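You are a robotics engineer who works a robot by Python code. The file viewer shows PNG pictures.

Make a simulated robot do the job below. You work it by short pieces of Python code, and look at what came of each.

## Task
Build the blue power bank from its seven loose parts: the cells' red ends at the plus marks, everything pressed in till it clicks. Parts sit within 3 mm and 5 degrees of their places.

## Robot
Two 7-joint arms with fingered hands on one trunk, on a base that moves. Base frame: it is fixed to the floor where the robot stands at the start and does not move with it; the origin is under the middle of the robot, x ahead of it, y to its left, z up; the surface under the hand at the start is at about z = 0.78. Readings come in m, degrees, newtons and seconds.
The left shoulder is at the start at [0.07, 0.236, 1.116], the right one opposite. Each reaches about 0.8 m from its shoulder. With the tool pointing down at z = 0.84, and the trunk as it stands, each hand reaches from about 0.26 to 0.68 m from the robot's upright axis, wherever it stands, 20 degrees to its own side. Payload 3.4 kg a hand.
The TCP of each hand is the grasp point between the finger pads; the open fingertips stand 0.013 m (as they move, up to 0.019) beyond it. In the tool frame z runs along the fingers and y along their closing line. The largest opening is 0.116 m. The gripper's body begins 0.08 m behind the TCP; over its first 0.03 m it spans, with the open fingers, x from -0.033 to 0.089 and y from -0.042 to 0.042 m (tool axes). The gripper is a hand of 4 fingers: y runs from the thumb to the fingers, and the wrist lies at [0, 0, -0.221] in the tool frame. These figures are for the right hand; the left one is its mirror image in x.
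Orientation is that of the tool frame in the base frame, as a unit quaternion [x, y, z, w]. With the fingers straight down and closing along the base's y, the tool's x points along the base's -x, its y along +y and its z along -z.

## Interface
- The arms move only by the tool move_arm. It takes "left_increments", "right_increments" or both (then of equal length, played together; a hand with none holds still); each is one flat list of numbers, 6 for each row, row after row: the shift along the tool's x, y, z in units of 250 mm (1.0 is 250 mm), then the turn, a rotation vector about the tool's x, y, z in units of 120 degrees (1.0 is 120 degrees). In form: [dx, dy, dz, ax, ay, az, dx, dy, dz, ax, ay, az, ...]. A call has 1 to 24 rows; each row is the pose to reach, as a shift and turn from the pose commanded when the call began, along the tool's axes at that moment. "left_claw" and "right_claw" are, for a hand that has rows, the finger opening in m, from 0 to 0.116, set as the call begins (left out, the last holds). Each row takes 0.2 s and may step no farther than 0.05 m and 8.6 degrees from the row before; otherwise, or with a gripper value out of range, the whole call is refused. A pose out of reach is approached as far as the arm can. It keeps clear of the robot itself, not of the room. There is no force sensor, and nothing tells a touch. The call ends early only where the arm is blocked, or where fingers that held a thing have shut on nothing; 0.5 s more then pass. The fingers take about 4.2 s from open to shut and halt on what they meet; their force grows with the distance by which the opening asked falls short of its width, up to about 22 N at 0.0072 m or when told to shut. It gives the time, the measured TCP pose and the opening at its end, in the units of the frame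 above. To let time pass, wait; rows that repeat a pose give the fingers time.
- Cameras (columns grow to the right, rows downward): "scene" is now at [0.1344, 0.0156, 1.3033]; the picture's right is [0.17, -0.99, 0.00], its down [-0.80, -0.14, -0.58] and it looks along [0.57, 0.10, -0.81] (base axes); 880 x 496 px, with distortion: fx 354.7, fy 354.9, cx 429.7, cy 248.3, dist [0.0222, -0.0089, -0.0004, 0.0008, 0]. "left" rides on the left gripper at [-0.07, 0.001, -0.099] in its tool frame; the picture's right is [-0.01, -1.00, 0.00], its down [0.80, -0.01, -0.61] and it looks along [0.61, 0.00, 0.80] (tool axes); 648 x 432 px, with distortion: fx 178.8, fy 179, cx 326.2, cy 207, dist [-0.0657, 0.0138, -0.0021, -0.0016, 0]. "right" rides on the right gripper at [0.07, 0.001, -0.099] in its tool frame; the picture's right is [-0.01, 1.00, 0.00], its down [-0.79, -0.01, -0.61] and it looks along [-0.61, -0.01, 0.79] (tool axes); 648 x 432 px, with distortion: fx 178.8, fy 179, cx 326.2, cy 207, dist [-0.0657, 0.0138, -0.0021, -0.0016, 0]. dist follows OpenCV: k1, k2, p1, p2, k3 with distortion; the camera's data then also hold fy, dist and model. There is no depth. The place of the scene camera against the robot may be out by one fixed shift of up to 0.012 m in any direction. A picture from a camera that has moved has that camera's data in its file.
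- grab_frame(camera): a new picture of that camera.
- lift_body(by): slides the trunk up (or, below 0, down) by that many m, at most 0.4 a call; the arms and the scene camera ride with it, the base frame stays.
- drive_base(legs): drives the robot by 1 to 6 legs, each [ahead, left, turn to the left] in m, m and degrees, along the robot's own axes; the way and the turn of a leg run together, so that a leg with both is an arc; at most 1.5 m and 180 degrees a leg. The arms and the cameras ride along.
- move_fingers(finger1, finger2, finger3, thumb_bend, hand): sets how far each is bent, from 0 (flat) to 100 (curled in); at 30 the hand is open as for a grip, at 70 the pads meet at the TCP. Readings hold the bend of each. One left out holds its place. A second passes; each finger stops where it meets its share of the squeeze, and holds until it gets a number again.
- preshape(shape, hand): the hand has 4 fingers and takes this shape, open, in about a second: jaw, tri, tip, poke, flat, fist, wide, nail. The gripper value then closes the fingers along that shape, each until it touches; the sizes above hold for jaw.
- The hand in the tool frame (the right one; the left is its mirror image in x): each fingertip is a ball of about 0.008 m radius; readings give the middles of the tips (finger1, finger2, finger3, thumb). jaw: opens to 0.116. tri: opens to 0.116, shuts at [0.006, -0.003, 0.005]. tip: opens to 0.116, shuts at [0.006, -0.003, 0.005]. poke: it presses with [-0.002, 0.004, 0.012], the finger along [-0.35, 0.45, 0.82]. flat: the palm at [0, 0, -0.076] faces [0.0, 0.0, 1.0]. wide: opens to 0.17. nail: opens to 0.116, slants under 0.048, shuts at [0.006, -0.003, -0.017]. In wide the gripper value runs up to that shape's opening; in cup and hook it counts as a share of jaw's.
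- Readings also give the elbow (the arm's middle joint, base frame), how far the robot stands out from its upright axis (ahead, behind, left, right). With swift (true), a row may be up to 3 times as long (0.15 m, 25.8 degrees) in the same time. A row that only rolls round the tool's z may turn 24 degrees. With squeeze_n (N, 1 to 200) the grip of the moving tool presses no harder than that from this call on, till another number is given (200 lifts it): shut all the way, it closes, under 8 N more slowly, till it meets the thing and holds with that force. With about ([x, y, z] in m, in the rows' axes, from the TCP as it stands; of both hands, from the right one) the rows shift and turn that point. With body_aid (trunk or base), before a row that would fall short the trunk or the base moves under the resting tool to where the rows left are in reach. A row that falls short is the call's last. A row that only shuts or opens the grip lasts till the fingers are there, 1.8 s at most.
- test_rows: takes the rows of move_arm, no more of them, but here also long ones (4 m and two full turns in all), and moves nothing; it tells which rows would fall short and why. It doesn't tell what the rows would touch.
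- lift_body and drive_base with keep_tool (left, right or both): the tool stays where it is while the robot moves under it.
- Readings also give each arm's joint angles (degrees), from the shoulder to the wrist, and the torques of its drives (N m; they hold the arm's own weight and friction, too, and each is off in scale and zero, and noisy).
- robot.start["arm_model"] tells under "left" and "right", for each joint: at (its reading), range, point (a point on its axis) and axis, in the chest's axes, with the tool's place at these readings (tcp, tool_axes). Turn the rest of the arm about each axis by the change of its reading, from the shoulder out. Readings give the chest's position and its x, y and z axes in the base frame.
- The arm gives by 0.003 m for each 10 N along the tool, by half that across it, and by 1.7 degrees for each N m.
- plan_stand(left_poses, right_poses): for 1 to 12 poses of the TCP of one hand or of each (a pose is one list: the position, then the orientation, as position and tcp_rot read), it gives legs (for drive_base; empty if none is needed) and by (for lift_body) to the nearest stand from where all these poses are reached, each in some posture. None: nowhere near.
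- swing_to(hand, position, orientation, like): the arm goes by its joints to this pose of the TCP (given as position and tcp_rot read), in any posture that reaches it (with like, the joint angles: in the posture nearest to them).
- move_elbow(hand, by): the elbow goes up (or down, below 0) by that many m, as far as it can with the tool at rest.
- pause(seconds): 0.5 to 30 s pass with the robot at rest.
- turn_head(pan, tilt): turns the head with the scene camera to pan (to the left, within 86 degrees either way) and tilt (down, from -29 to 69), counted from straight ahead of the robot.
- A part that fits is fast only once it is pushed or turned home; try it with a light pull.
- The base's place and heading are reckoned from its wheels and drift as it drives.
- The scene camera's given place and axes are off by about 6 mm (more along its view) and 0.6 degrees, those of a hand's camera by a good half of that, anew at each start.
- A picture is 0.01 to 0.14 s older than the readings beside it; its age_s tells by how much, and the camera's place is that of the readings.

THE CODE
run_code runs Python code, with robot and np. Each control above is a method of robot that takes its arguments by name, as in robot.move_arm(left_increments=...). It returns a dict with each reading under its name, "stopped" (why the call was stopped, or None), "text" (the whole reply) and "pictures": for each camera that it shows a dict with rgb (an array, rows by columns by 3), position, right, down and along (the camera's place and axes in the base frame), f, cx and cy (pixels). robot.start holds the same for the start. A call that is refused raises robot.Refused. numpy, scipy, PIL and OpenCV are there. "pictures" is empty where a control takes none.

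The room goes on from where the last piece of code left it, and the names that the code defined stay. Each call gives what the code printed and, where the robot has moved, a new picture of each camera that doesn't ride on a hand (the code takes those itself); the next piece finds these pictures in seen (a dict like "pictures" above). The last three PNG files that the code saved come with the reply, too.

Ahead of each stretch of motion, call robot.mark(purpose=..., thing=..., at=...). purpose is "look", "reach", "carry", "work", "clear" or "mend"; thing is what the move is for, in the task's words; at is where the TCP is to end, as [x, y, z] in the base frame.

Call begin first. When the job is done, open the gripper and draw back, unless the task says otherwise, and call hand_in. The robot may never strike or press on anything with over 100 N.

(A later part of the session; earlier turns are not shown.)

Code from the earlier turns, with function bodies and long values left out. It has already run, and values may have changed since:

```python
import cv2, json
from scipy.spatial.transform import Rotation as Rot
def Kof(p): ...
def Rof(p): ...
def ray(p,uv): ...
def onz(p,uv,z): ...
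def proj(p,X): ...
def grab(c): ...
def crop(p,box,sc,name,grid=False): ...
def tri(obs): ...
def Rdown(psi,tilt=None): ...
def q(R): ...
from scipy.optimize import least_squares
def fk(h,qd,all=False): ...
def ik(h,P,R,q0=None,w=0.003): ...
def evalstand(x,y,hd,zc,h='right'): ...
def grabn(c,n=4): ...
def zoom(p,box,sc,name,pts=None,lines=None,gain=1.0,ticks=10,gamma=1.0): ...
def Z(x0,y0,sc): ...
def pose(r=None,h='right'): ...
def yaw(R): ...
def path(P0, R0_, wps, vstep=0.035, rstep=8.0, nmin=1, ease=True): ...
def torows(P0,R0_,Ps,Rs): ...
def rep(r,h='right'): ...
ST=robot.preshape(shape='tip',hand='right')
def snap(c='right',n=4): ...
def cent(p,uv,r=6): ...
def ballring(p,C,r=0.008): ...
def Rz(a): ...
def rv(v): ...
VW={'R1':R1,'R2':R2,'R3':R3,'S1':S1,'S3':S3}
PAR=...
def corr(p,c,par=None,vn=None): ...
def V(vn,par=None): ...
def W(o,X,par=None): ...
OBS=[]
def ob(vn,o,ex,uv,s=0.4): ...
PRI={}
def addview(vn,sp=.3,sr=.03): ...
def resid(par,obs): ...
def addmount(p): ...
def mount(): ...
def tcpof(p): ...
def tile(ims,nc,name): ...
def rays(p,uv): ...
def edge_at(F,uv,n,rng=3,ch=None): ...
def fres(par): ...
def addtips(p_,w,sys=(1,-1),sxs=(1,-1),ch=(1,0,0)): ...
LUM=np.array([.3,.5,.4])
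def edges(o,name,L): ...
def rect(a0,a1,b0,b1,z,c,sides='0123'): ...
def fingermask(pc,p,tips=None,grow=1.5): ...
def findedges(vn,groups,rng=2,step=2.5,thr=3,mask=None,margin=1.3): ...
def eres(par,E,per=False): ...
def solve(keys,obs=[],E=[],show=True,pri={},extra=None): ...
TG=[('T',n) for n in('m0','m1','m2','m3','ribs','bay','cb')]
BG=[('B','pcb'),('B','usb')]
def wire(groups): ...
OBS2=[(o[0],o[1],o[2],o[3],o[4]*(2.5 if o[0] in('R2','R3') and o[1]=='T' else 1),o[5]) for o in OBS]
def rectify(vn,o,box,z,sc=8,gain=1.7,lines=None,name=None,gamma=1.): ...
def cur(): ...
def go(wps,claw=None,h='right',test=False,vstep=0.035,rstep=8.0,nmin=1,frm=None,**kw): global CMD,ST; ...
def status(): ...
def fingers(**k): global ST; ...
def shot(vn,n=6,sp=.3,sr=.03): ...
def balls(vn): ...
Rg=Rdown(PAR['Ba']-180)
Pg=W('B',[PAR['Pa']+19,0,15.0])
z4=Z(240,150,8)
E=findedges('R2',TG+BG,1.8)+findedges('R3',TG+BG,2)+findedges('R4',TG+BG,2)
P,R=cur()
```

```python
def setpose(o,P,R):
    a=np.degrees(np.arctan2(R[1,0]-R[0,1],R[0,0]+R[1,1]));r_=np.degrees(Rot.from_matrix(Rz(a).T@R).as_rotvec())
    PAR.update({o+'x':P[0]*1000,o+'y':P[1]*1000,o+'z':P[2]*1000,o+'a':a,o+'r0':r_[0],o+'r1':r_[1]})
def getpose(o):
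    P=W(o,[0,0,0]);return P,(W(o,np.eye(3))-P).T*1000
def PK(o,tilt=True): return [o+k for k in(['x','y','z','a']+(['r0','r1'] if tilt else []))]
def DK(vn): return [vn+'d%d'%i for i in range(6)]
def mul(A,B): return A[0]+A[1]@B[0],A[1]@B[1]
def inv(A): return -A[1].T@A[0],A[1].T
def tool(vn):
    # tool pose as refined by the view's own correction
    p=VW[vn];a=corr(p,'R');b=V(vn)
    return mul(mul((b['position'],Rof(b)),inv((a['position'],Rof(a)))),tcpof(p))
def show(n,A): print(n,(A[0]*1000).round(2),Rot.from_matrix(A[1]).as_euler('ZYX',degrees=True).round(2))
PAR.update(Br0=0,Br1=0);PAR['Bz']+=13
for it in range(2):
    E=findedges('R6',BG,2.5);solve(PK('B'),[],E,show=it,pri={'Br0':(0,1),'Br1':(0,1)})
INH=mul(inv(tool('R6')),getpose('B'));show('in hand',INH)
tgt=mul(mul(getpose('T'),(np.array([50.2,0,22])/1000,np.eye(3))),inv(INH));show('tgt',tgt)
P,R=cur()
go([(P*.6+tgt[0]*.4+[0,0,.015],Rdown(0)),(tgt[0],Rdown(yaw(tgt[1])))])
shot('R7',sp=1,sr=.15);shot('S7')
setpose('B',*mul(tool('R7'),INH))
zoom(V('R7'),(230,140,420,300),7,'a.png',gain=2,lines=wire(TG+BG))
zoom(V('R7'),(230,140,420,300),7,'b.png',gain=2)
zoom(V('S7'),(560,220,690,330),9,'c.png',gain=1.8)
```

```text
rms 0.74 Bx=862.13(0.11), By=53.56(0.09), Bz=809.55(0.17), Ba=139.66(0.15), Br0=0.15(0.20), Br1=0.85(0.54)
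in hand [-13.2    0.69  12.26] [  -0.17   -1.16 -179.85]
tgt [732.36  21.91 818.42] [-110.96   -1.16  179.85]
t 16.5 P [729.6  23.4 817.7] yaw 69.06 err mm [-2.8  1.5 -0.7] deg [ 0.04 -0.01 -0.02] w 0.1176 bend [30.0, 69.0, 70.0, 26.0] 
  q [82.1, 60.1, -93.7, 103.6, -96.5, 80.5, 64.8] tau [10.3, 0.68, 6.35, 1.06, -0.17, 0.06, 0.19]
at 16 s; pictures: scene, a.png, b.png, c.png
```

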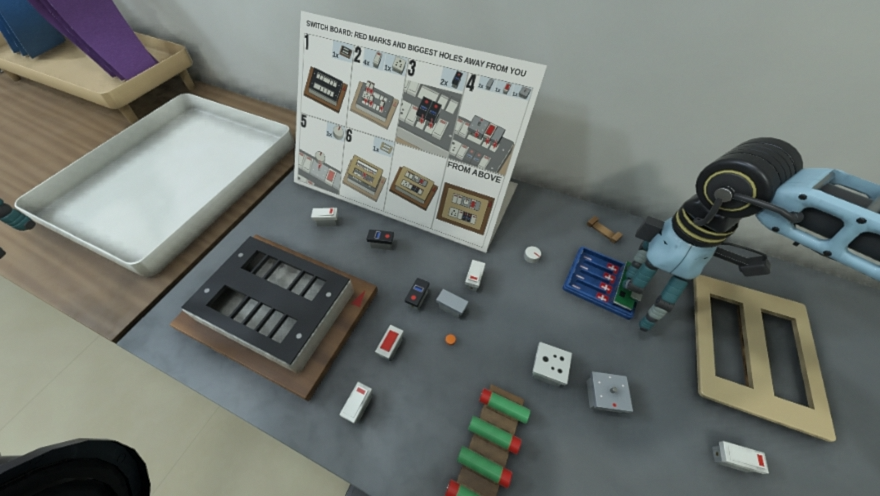

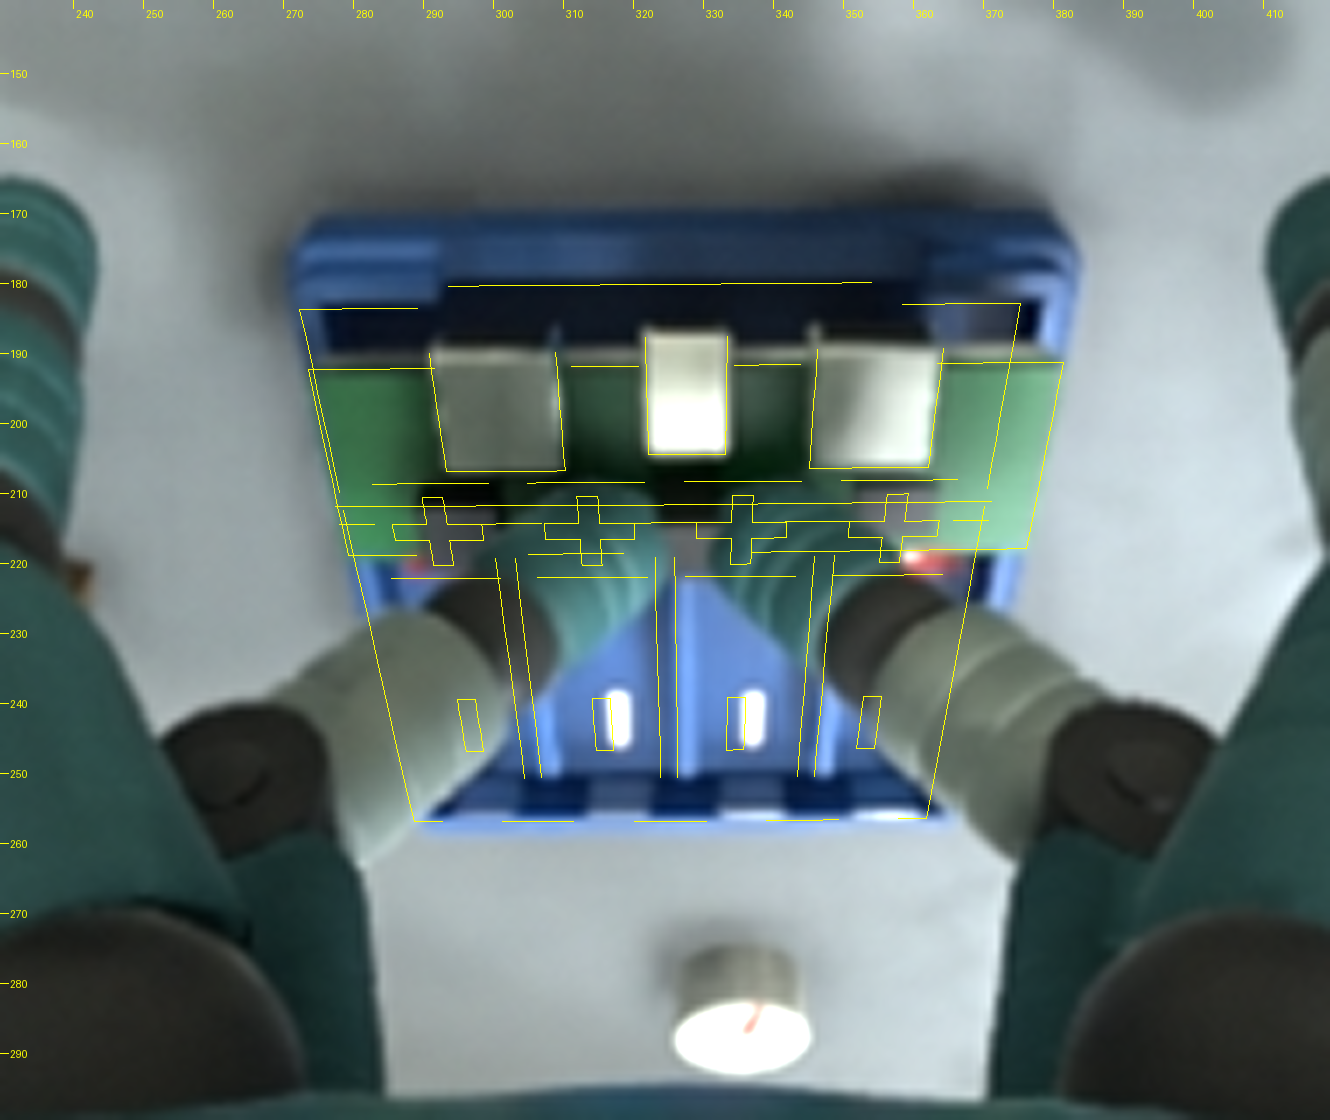

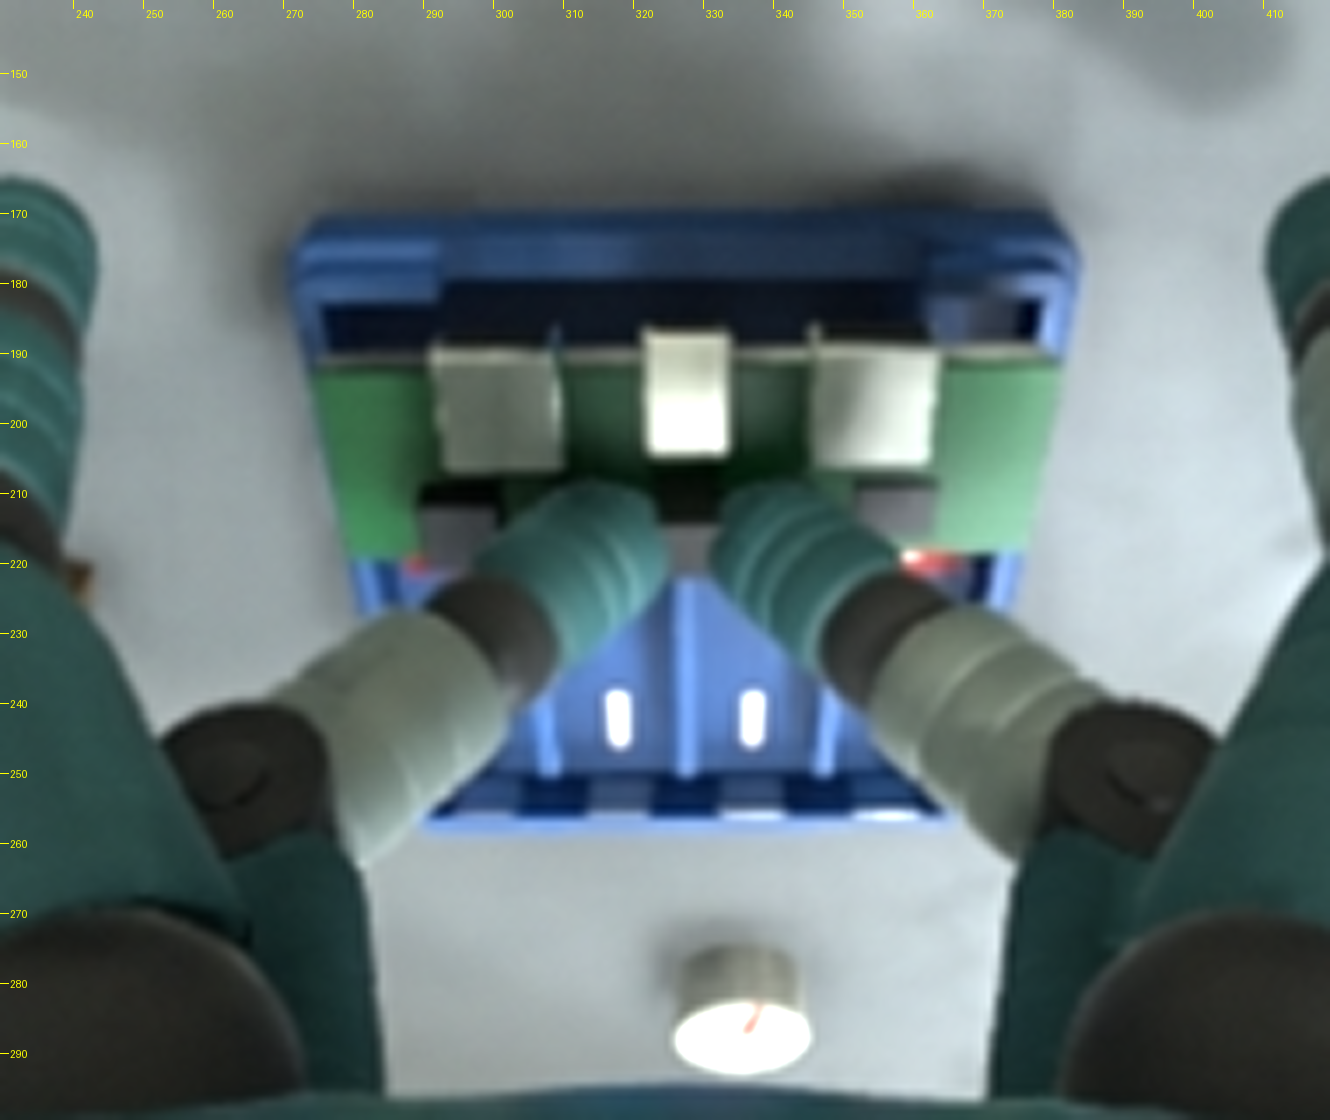

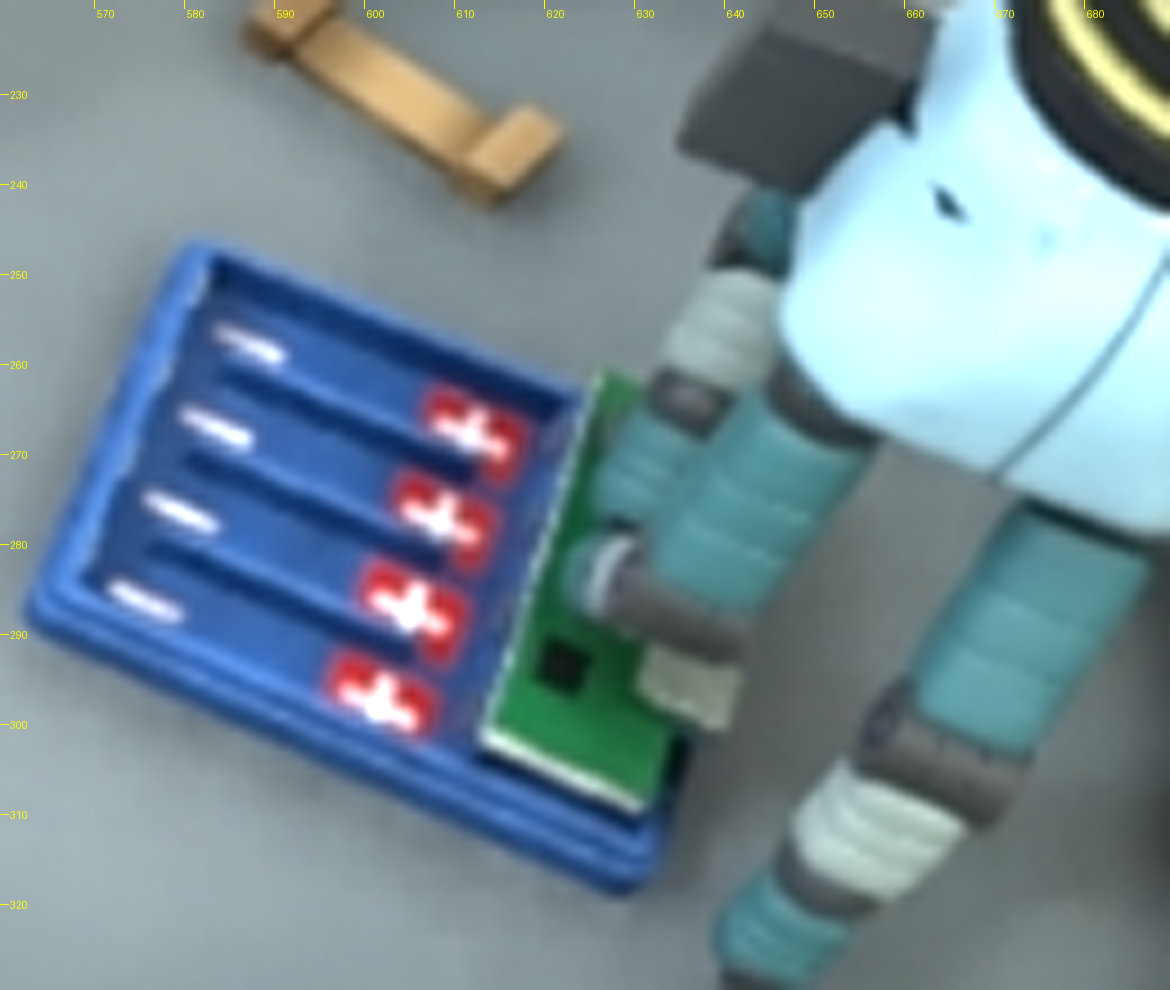

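```python
def boxmask(vn,o,lo,hi,grow=1):
    pc=V(vn);m=np.zeros(pc['F'].shape[:2],np.uint8)
    X=W(o,[[a,b,c] for a in(lo[0],hi[0]) for b in(lo[1],hi[1]) for c in(lo[2],hi[2])])
    cv2.fillConvexPoly(m,cv2.convexHull(proj(pc,X).round().astype(np.int32)),1)
    return cv2.dilate(m,np.ones((2*grow+1,2*grow+1),np.uint8)) if grow else m
def polymask(vn,pts):
    m=np.zeros(VW[vn]['F'].shape[:2],np.uint8);cv2.fillPoly(m,[np.array(pts).round().astype(np.int32)],1);return m
def epts(E,vn): 
    pc=V(vn);uv=np.concatenate([e[5] for e in E if e[0]==vn]);return pc['position']+.15*rays(pc,uv)
addview('R7',2,.2);PAR['R7d0']=-2.3;addview('S7',1,.1)
PAR['Bt']=3.
edges('B','side',[('(-Bw,-Bl,0)','(Bw-3,-Bl,0)',(0,-1,0),-LUM),('(-Bw,-Bl,-Bt)','(Bw-3,-Bl,-Bt)',(0,-1,0),LUM),('(-Bw,-Bl,0)','(-Bw,Bl,0)',(-1,0,0),-LUM),('(-Bw,-Bl,-Bt)','(-Bw,Bl,-Bt)',(-1,0,0),LUM)])
z7=Z(560,220,9)
for it in range(3):
    m=boxmask('R7','B',(-14,-43,-3),(14,43,0),2)|boxmask('R7','B',(-12,-32,0),(20,32,6),1)
    ms=polymask('S7',[z7(*a) for a in[(590,340),(460,760),(700,860),(1100,700),(1100,200)]])
    E7=findedges('R7',TG,2,mask=m)+findedges('R7',BG,2)+findedges('S7',TG,1.2,mask=ms)
    solve(DK('R7')+PK('B')+DK('S7'),[],E7,show=it==2,pri={'Br0':(0,1),'Br1':(0,1)})
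show('board in tray',mul(inv(getpose('T')),getpose('B')));show('in hand',mul(inv(tool('R7')),getpose('B')));show('tool',tool('R7'))
zoom(V('R7'),(255,160,400,270),9,'a.png',gain=2,lines=wire(TG+BG),pts=epts(E7,'R7'))
zoom(V('S7'),(590,250,660,325),14,'c.png',gain=1.8,lines=wire(TG+BG+[('B','side')]))
E7b=findedges('S7',[('B','side')],1.5);print([(e[7],r_.mean().round(2)) for e,r_ in zip(E7b,eres(PAR,E7b,True))])
```

```text
rms 1.22 R7d0=-2.60(0.58), R7d1=0.57(0.50), R7d2=0.03(0.45), R7d3=-0.06(0.16), R7d4=-0.06(0.17), R7d5=0.03(0.11), Bx=731.36(0.41), By=33.50(0.85), Bz=810.03(1.08), Ba=-111.79(1.06), Br0=1.87(1.55), Br1=-1.97(1.88), S7d0=0.41(0.76), S7d1=0.20(0.75), S7d2=0.01(0.83), S7d3=-0.02(0.07), S7d4=0.03(0.07), S7d5=-0.03(0.08)
board in tray [52.67 -4.37 26.13] [-1.03 -1.97  1.87]
in hand [-9.48  4.67  8.05] [   0.83    2.04 -178.21]
tool [732.31  22.97 818.08] [-111.      0.07 -179.92]
[('(-Bw,-Bl,0)', np.float64(0.43)), ('(-Bw,-Bl,-Bt)', np.float64(-0.47)), ('(-Bw,-Bl,0)', np.float64(-0.37)), ('(-Bw,-Bl,-Bt)', np.float64(-0.26))]
at 16 s; pictures: a.png, c.png
```

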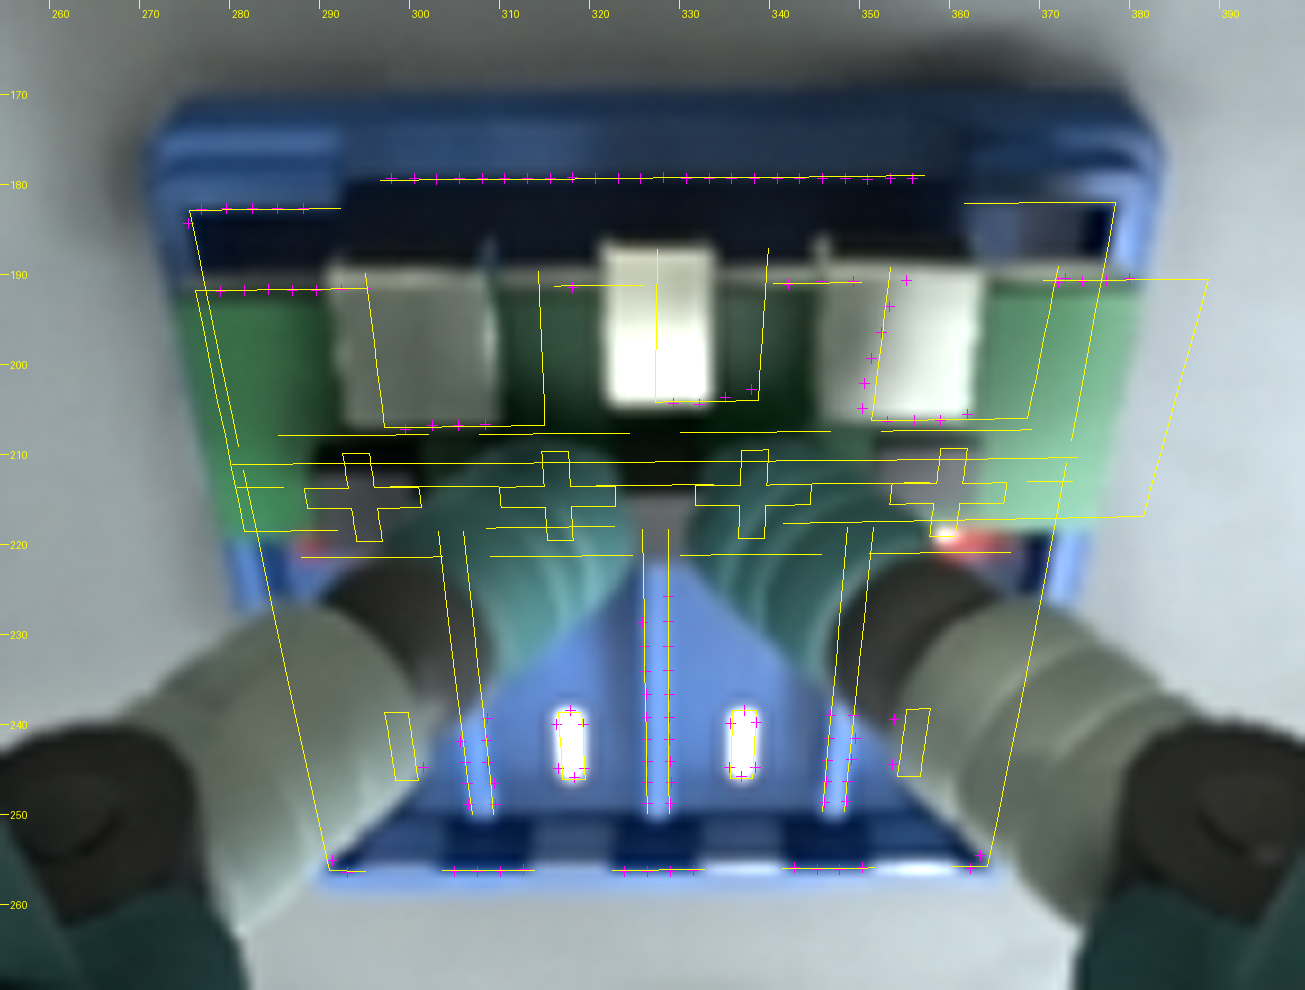

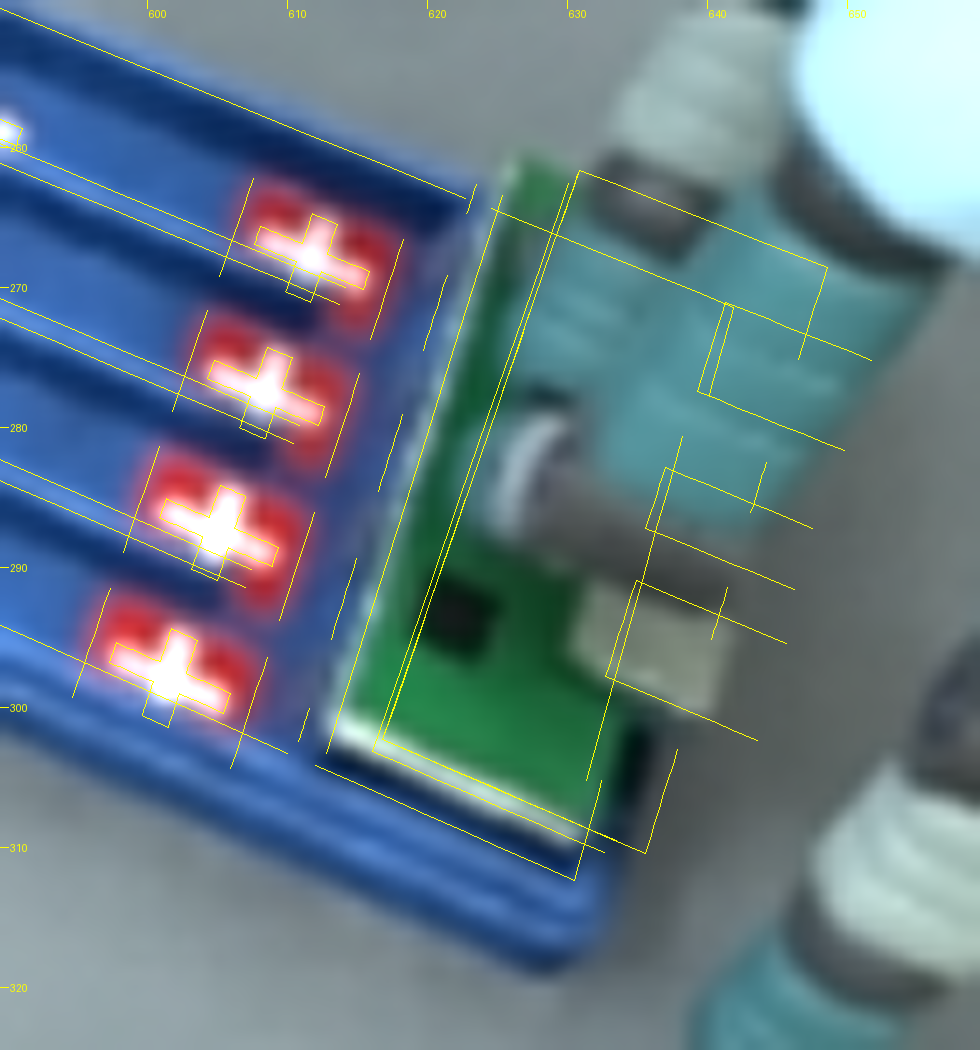

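```python
setpose('B',*mul(tool('R7'),INH))
for it in range(3):
    m=boxmask('R7','B',(-14,-43,-3),(14,43,0),1)|boxmask('R7','B',(-12,-32,0),(20,32,6),1)
    E7=findedges('R7',[g for g in TG if g[1] not in('m0','m3')],2,mask=m)+findedges('R7',BG,2)+findedges('S7',TG,1.2,mask=ms)+findedges('S7',[('B','side')],1.3)
    solve(DK('R7')+PK('B')+DK('S7')+['Bt'],[],E7,show=it==2,pri={'Br0':(0,1),'Br1':(0,1)})
show('board in tray',mul(inv(getpose('T')),getpose('B')));show('in hand',mul(inv(tool('R7')),getpose('B')));show('tool',tool('R7'))
zoom(V('R7'),(255,160,400,270),9,'a.png',gain=2,lines=wire(TG+BG),pts=epts(E7,'R7'))
zoom(V('S7'),(590,250,660,325),14,'c.png',gain=1.8,lines=wire(TG+BG+[('B','side')]))
print([(e[0],e[7],r_.mean().round(2)) for e,r_ in zip(E7,eres(PAR,E7,True)) if e[1]=='B'])
```

```text
rms 0.94 R7d0=-2.53(0.42), R7d1=-0.30(0.33), R7d2=1.22(0.22), R7d3=-0.35(0.11), R7d4=-0.08(0.13), R7d5=0.02(0.08), Bx=736.60(0.11), By=35.97(0.11), Bz=805.06(0.19), Ba=-110.66(0.14), Br0=0.35(0.20), Br1=3.09(0.59), S7d0=0.32(0.75), S7d1=0.16(0.74), S7d2=-0.23(0.82), S7d3=-0.02(0.07), S7d4=0.03(0.06), S7d5=-0.00(0.08), Bt=6.68(0.43)
board in tray [48.5  -0.35 21.16] [0.15 3.09 0.35]
in hand [-13.03   0.66  12.01] [  -0.35   -2.73 -179.75]
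tool [732.5   23.51 816.99] [-111.      0.36 -179.9 ]
[('R7', '(-Bw,-Bl,0)', np.float64(-0.07)), ('R7', '(-Bw,Bl,0)', np.float64(-0.1)), ('R7', '(Bw,-Bl,0)', np.float64(-0.18)), ('R7', '(Bw,Ab+Aw+1,0)', np.float64(-0.26)), ('R7', '(Bw,-Ab+Aw+1,0)', np.float64(-0.24)), ('R7', '(Bw,Cc+1,0)', np.float64(-0.1)), ('R7', '(-Bw,34,0)', np.float64(0.07)), ('R7', '(Ar,Ab-Aw,Ah)', np.float64(-0.26)), ('R7', '(Ar,Ab-Aw,Ah)', np.float64(-0.08)), ('R7', '(Ar,Ab+Aw,Ah)', np.float64(-0.12)), ('R7', '(Ar,-Ab-Aw,Ah)', np.float64(-0.22)), ('R7', '(Ar,-Ab-Aw,Ah)', np.float64(0.15)), ('R7', '(Ar,-Ab+Aw,Ah)', np.float64(-0.03)), ('R7', '(Ar,-Cc,Ch)', np.float64(-0.18)), ('R7', '(Ar,-Cc,Ch)', np.float64(-0.26)), ('R7', '(Ar,Cc,Ch)', np.float64(-0.01)), ('S7', '(-Bw,-Bl,0)', np.float64(-0.19)), ('S7', '(-Bw,-Bl,-Bt)', np.float64(0.22)), ('S7', '(-Bw,-Bl,0)', np.float64(0.12)), ('S7', '(-Bw,-Bl,-Bt)', np.float64(-0.34))]
at 16 s; pictures: a.png, c.png
```

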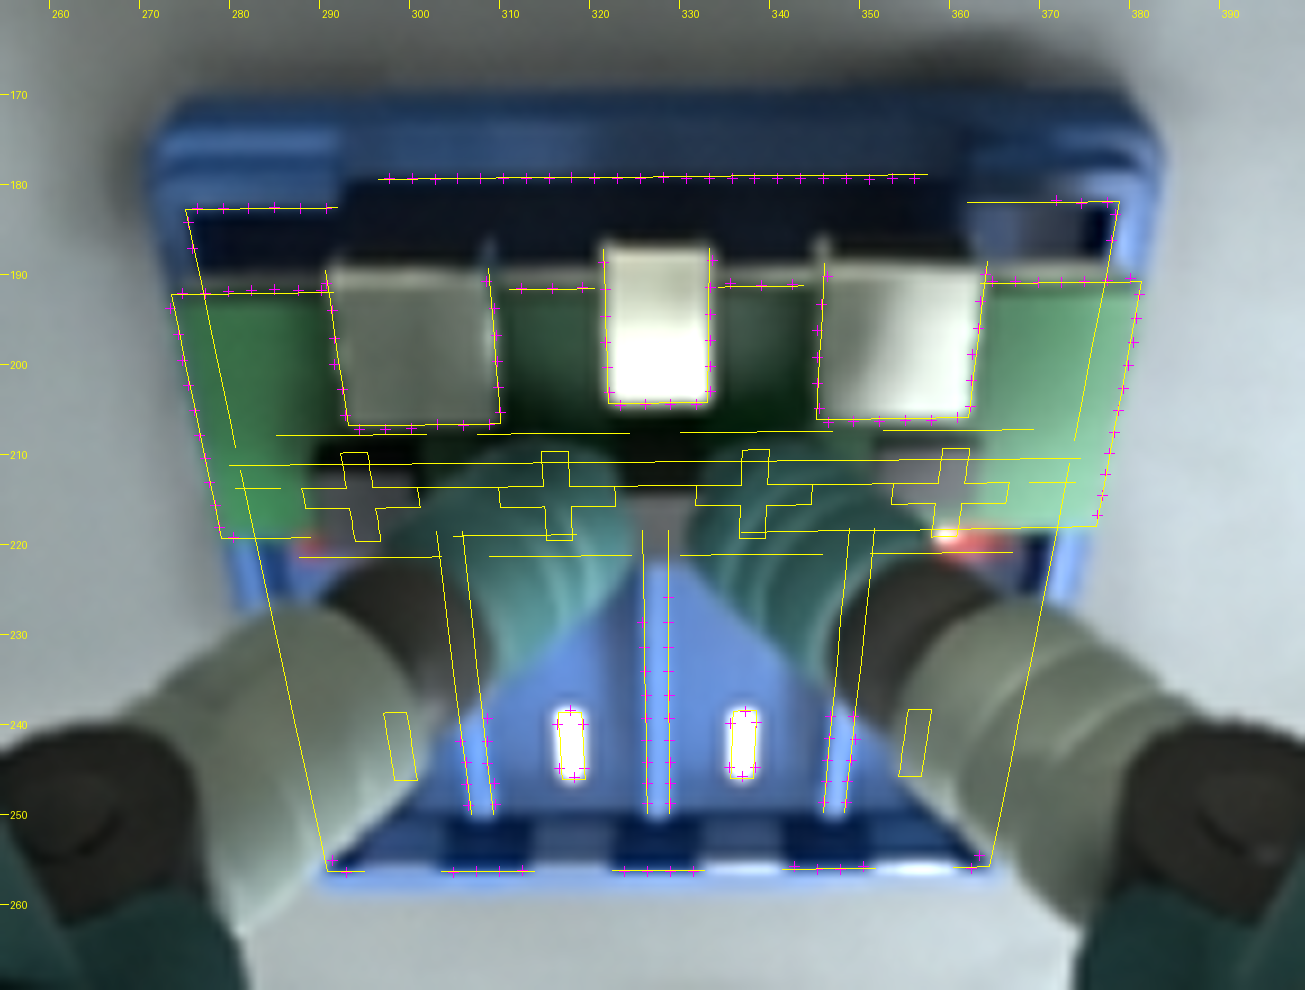

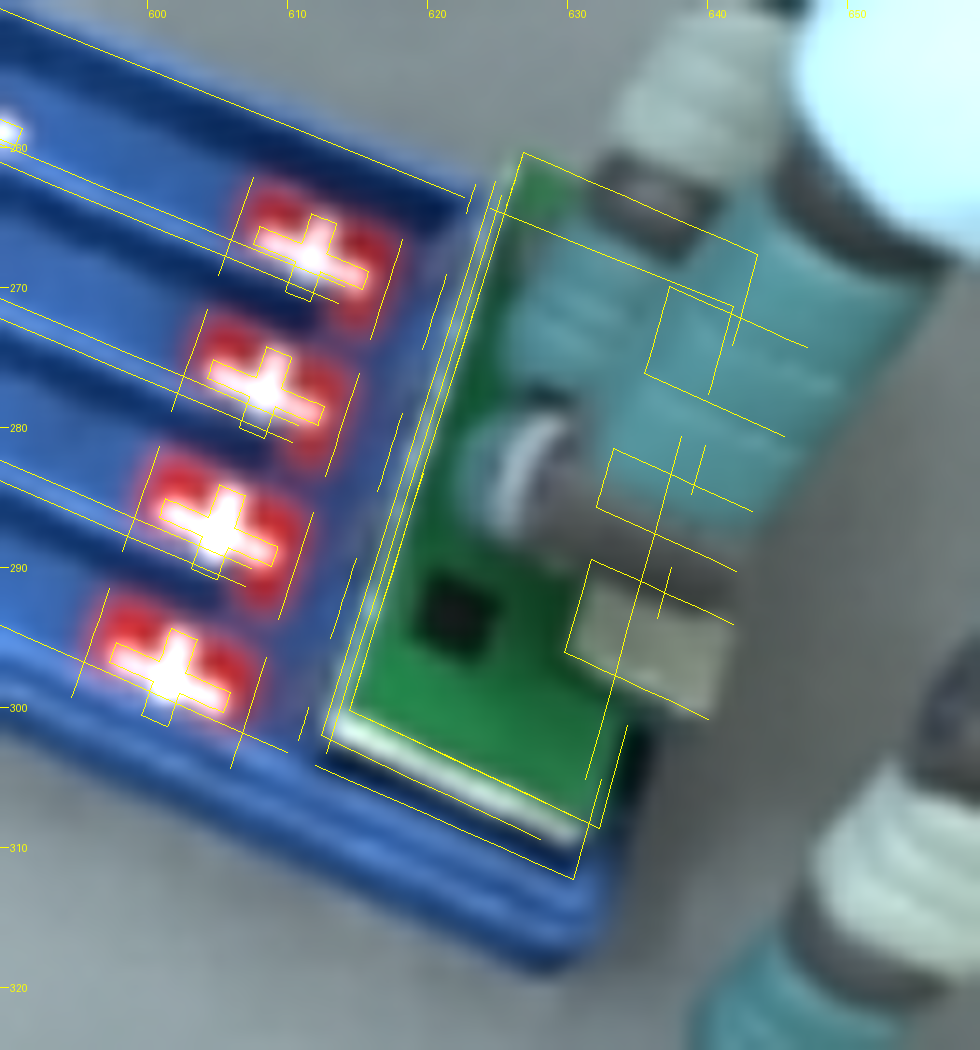

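```python
INH=mul(inv(tool('R7')),getpose('B'))
def inT(u,v,z,R=np.eye(3)): return mul(getpose('T'),(np.array([u,v,z])/1000,R))
Rb=rv([0.1,1.3,0])
go([mul(inT(50.5,0,19,Rb),inv(INH)),mul(inT(50.5,0,15.5,Rb),inv(INH))],vstep=.003,frm=tool('R7'))
def guess(vn,A):
    # start the view's correction so that the tool is at pose A
    def f(x):
        PAR.update(zip(DK(vn),x));B=tool(vn);return np.r_[(B[0]-A[0])*1000,np.degrees(Rot.from_matrix(B[1].T@A[1]).as_rotvec())]
    s=least_squares(f,np.zeros(6));f(s.x);return {k:(x,sd) for k,x,sd in zip(DK(vn),s.x,[1,1,1,.1,.1,.1])}
shot('R8');shot('S8',sp=.5,sr=.05);PRI.update(guess('R8',CMD))
setpose('B',*mul(tool('R8'),INH))
for it in range(3):
    m=boxmask('R8','B',(-14,-43,-3),(14,43,0),0)|boxmask('R8','B',(-12,-32,0),(20,32,6),1)
    E8=findedges('R8',[g for g in TG if g[1] not in('m0','m3')],2,mask=m)+findedges('R8',BG,2)
    solve(DK('R8')+PK('B'),[],E8,show=it==2,pri={'Br0':(0,1),'Br1':(0,1)})
show('board in tray',mul(inv(getpose('T')),getpose('B')));show('in hand',mul(inv(tool('R8')),getpose('B')));show('tool',tool('R8'));show('cmd',CMD)
zoom(V('R8'),(255,160,400,270),9,'a.png',gain=2,lines=wire(TG+BG),pts=epts(E8,'R8'))
zoom(V('R8'),(255,160,400,270),9,'b.png',gain=2.5)
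zoom(V('S8'),(590,250,660,325),14,'c.png',gain=1.8)
```

```text
t 17.5 P [728.   20.5 813.5] yaw 69.07 err mm [-4.3 -1.4  1.8] deg [ 0.02  0.63 -0.21] w 0.1176 bend [30.0, 69.0, 70.0, 26.0] 
  q [82.0, 59.0, -94.4, 103.0, -97.5, 81.7, 65.4] tau [10.4, 0.59, 6.49, 1.19, -0.11, 0.02, 0.23]
rms 0.78 R8d0=-2.36(0.35), R8d1=-0.44(0.38), R8d2=2.29(0.38), R8d3=-0.51(0.11), R8d4=-0.04(0.10), R8d5=-0.02(0.13), Bx=734.59(0.15), By=33.21(0.30), Bz=800.37(0.35), Ba=-109.90(0.19), Br0=-0.87(0.24), Br1=1.95(0.98)
board in tray [51.8  -1.25 16.47] [ 0.88  1.95 -0.87]
in hand [-12.66   0.83  11.3 ] [ -1.04  -3.49 179.24]
tool [730.97  21.37 812.01] [-110.94   -1.54  179.92]
cmd [732.28  21.86 811.73] [-111.14   -1.43  179.86]
at 17 s; pictures: scene, a.png, b.png, c.png
```

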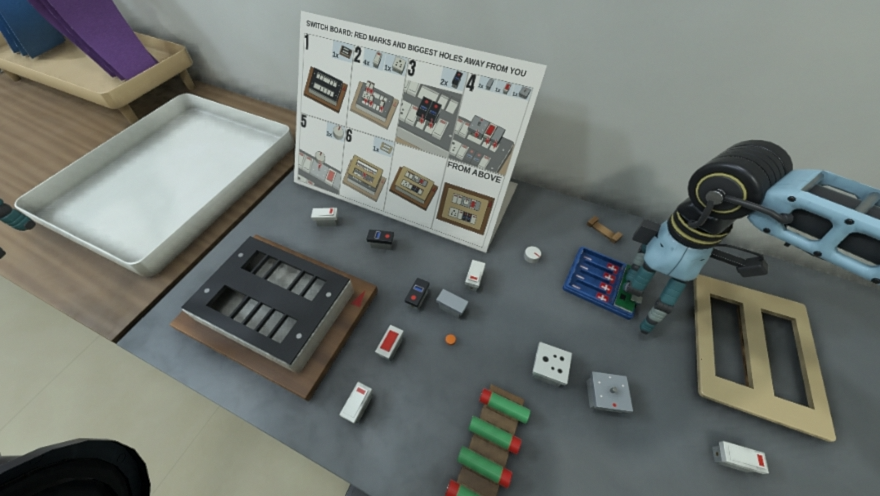

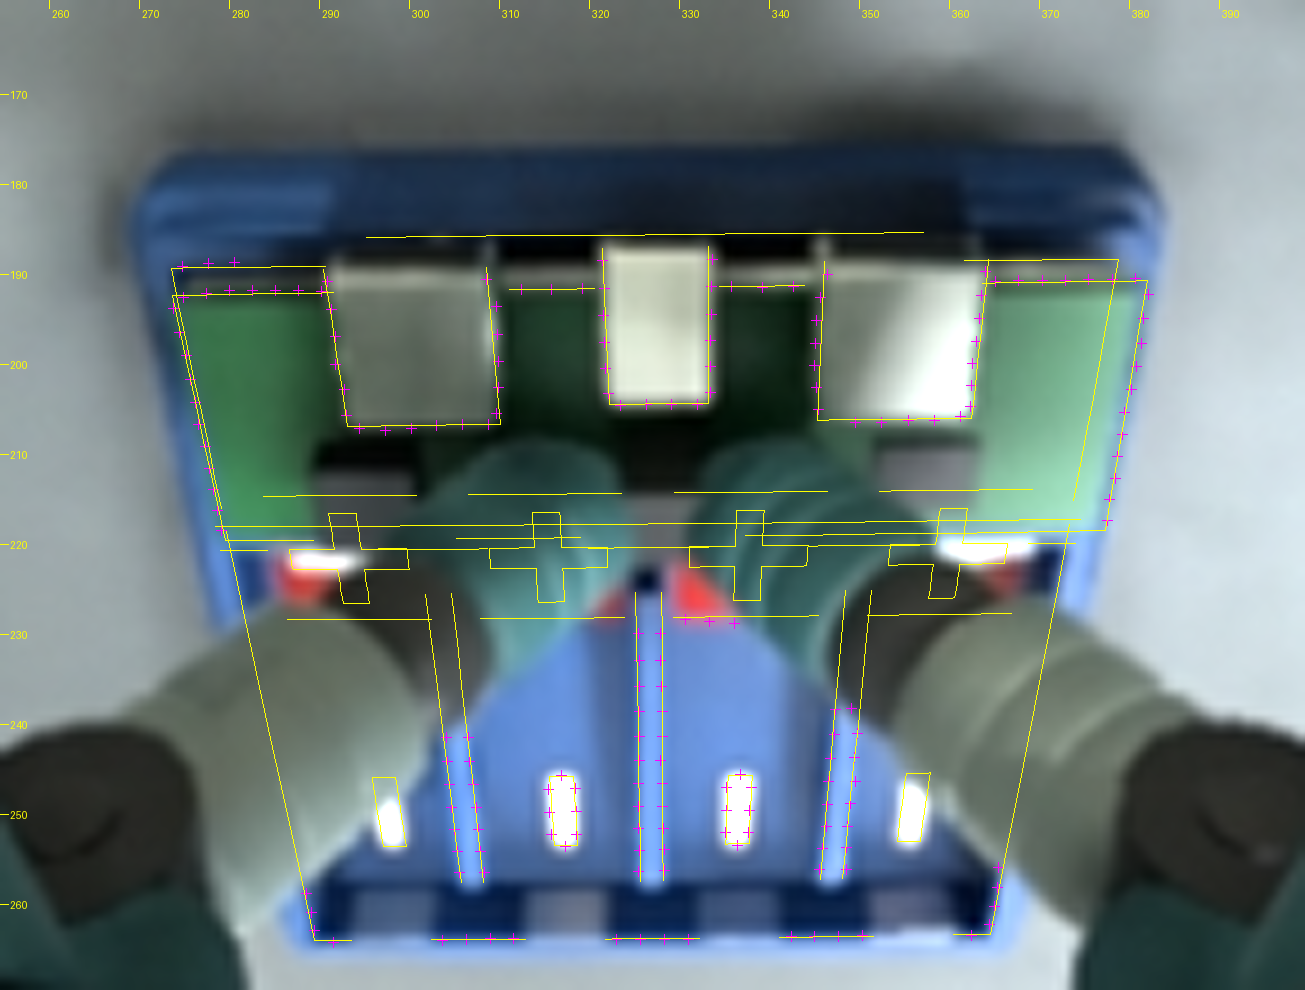

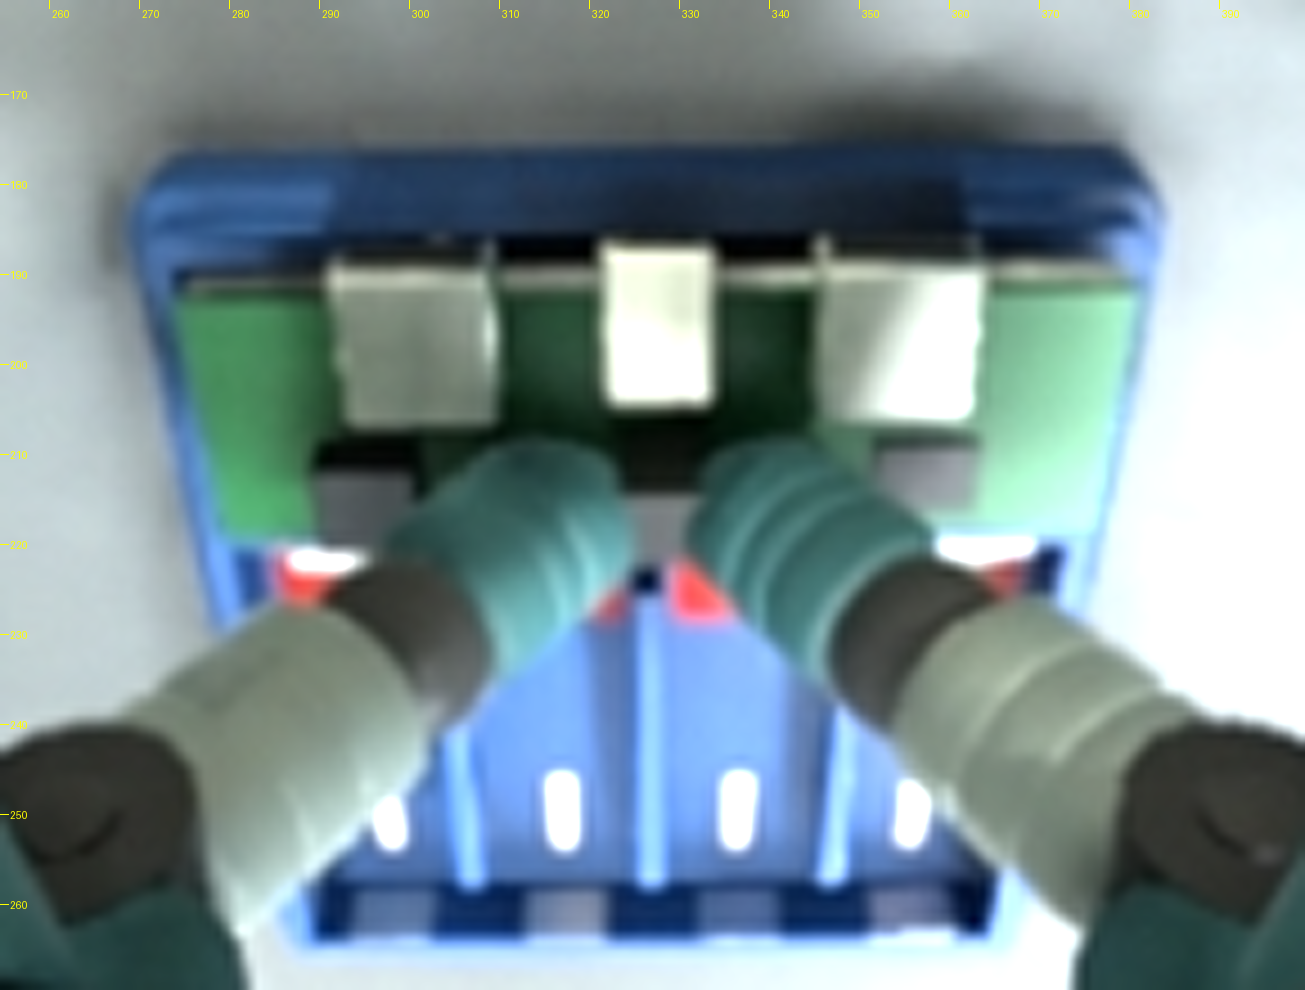

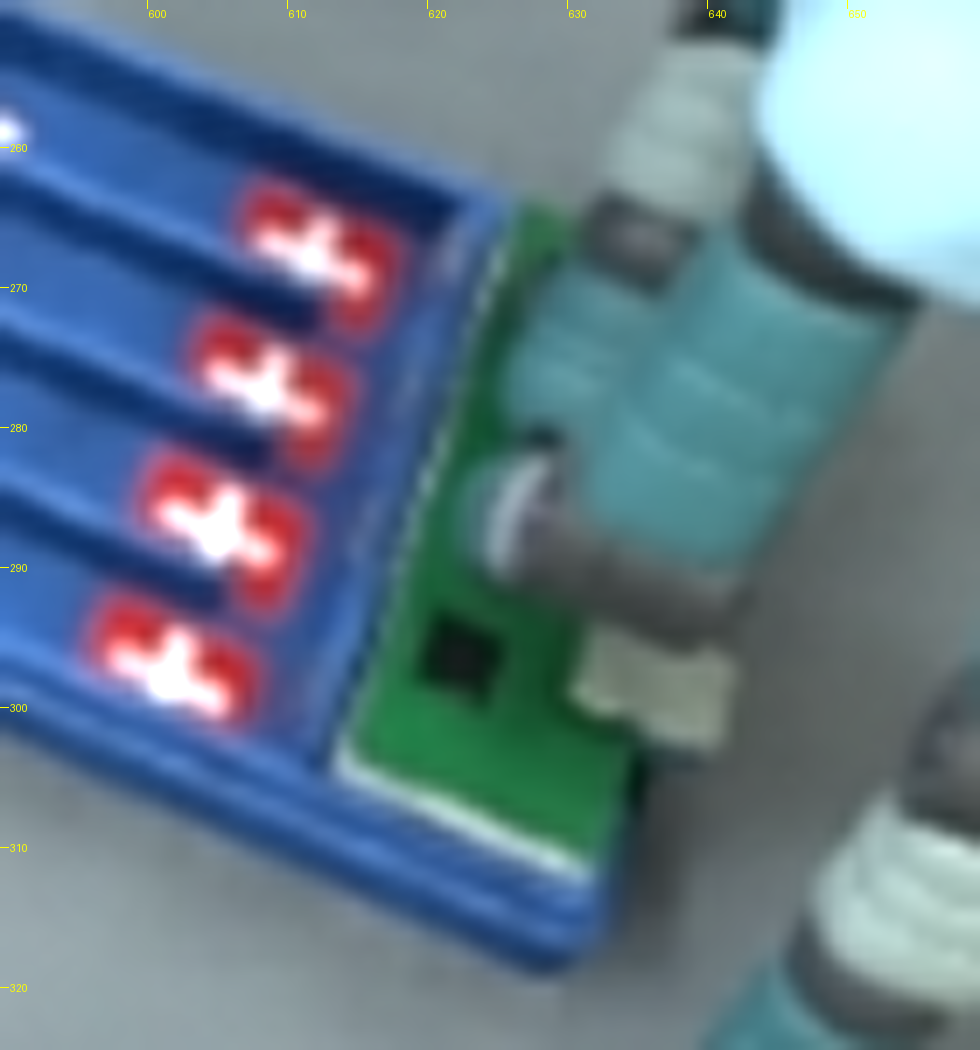

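```python
def fitB(vn,cmd=True,tg=None):
    if cmd: PRI.update(guess(vn,CMD))
    for it in range(3):
        setpose('B',*mul(tool(vn),INH))
        m=boxmask(vn,'B',(-14,-43,-3),(14,43,0),1)|boxmask(vn,'B',(-12,-32,0),(20,32,6),1)
        E=findedges(vn,tg or [g for g in TG if g[1] not in('m0','m3')],2,mask=m,thr=2)
        solve(DK(vn),[],E,show=False)
    setpose('B',*mul(tool(vn),INH))
    show('board in tray (as held)',mul(inv(getpose('T')),getpose('B')));show('tool',tool(vn));show('cmd',CMD)
    Eb=findedges(vn,BG,2,thr=2);r_=np.concatenate(eres(PAR,Eb,True));print('board edge rms px',r_.std().round(2))
    return E
E8=fitB('R8')
go([mul(inT(50.3,0,14.5,Rb),inv(INH))],nmin=3,frm=tool('R8'))
shot('R9');shot('S9',sp=.5,sr=.05);status()
E9=fitB('R9')
zoom(V('R9'),(255,160,400,270),9,'a.png',gain=2,lines=wire(TG+BG),pts=epts(E9,'R9'))
zoom(V('R9'),(255,160,400,270),9,'b.png',gain=2.5)
zoom(V('S9'),(590,250,660,325),14,'c.png',gain=1.8)
```

```text
board in tray (as held) [52.02 -1.16 15.96] [0.11 1.29 0.08]
tool [730.68  20.85 812.19] [-111.03   -1.44  179.84]
cmd [732.28  21.86 811.73] [-111.14   -1.43  179.86]
board edge rms px 0.37
t 18.2 P [730.6  22.2 811.2] yaw 69.09 err mm [-1.7  0.1  0.4] deg [ 0.07  0.47 -0.23] w 0.1176 bend [30.0, 69.0, 70.0, 26.0] 
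  q [81.8, 58.5, -94.4, 102.4, -97.6, 81.5, 65.4] tau [11.11, -0.17, 6.85, 0.79, -0.01, 0.13, 0.18]
t 18.2 P [730.6  22.2 811.2] yaw 69.09 err mm [-1.7  0.1  0.4] deg [ 0.07  0.47 -0.23] w 0.1176 bend [30.0, 69.0, 70.0, 26.0] 
  q [81.8, 58.5, -94.4, 102.4, -97.6, 81.5, 65.4] tau [11.11, -0.17, 6.85, 0.79, -0.01, 0.13, 0.18]
board in tray (as held) [50.55  0.06 14.07] [0.22 1.29 0.19]
tool [732.34  21.79 810.3 ] [-110.92   -1.44  179.95]
cmd [732.35  22.05 810.73] [-111.14   -1.43  179.86]
board edge rms px 0.37
at 18 s; pictures: scene, a.png, b.png, c.png
```

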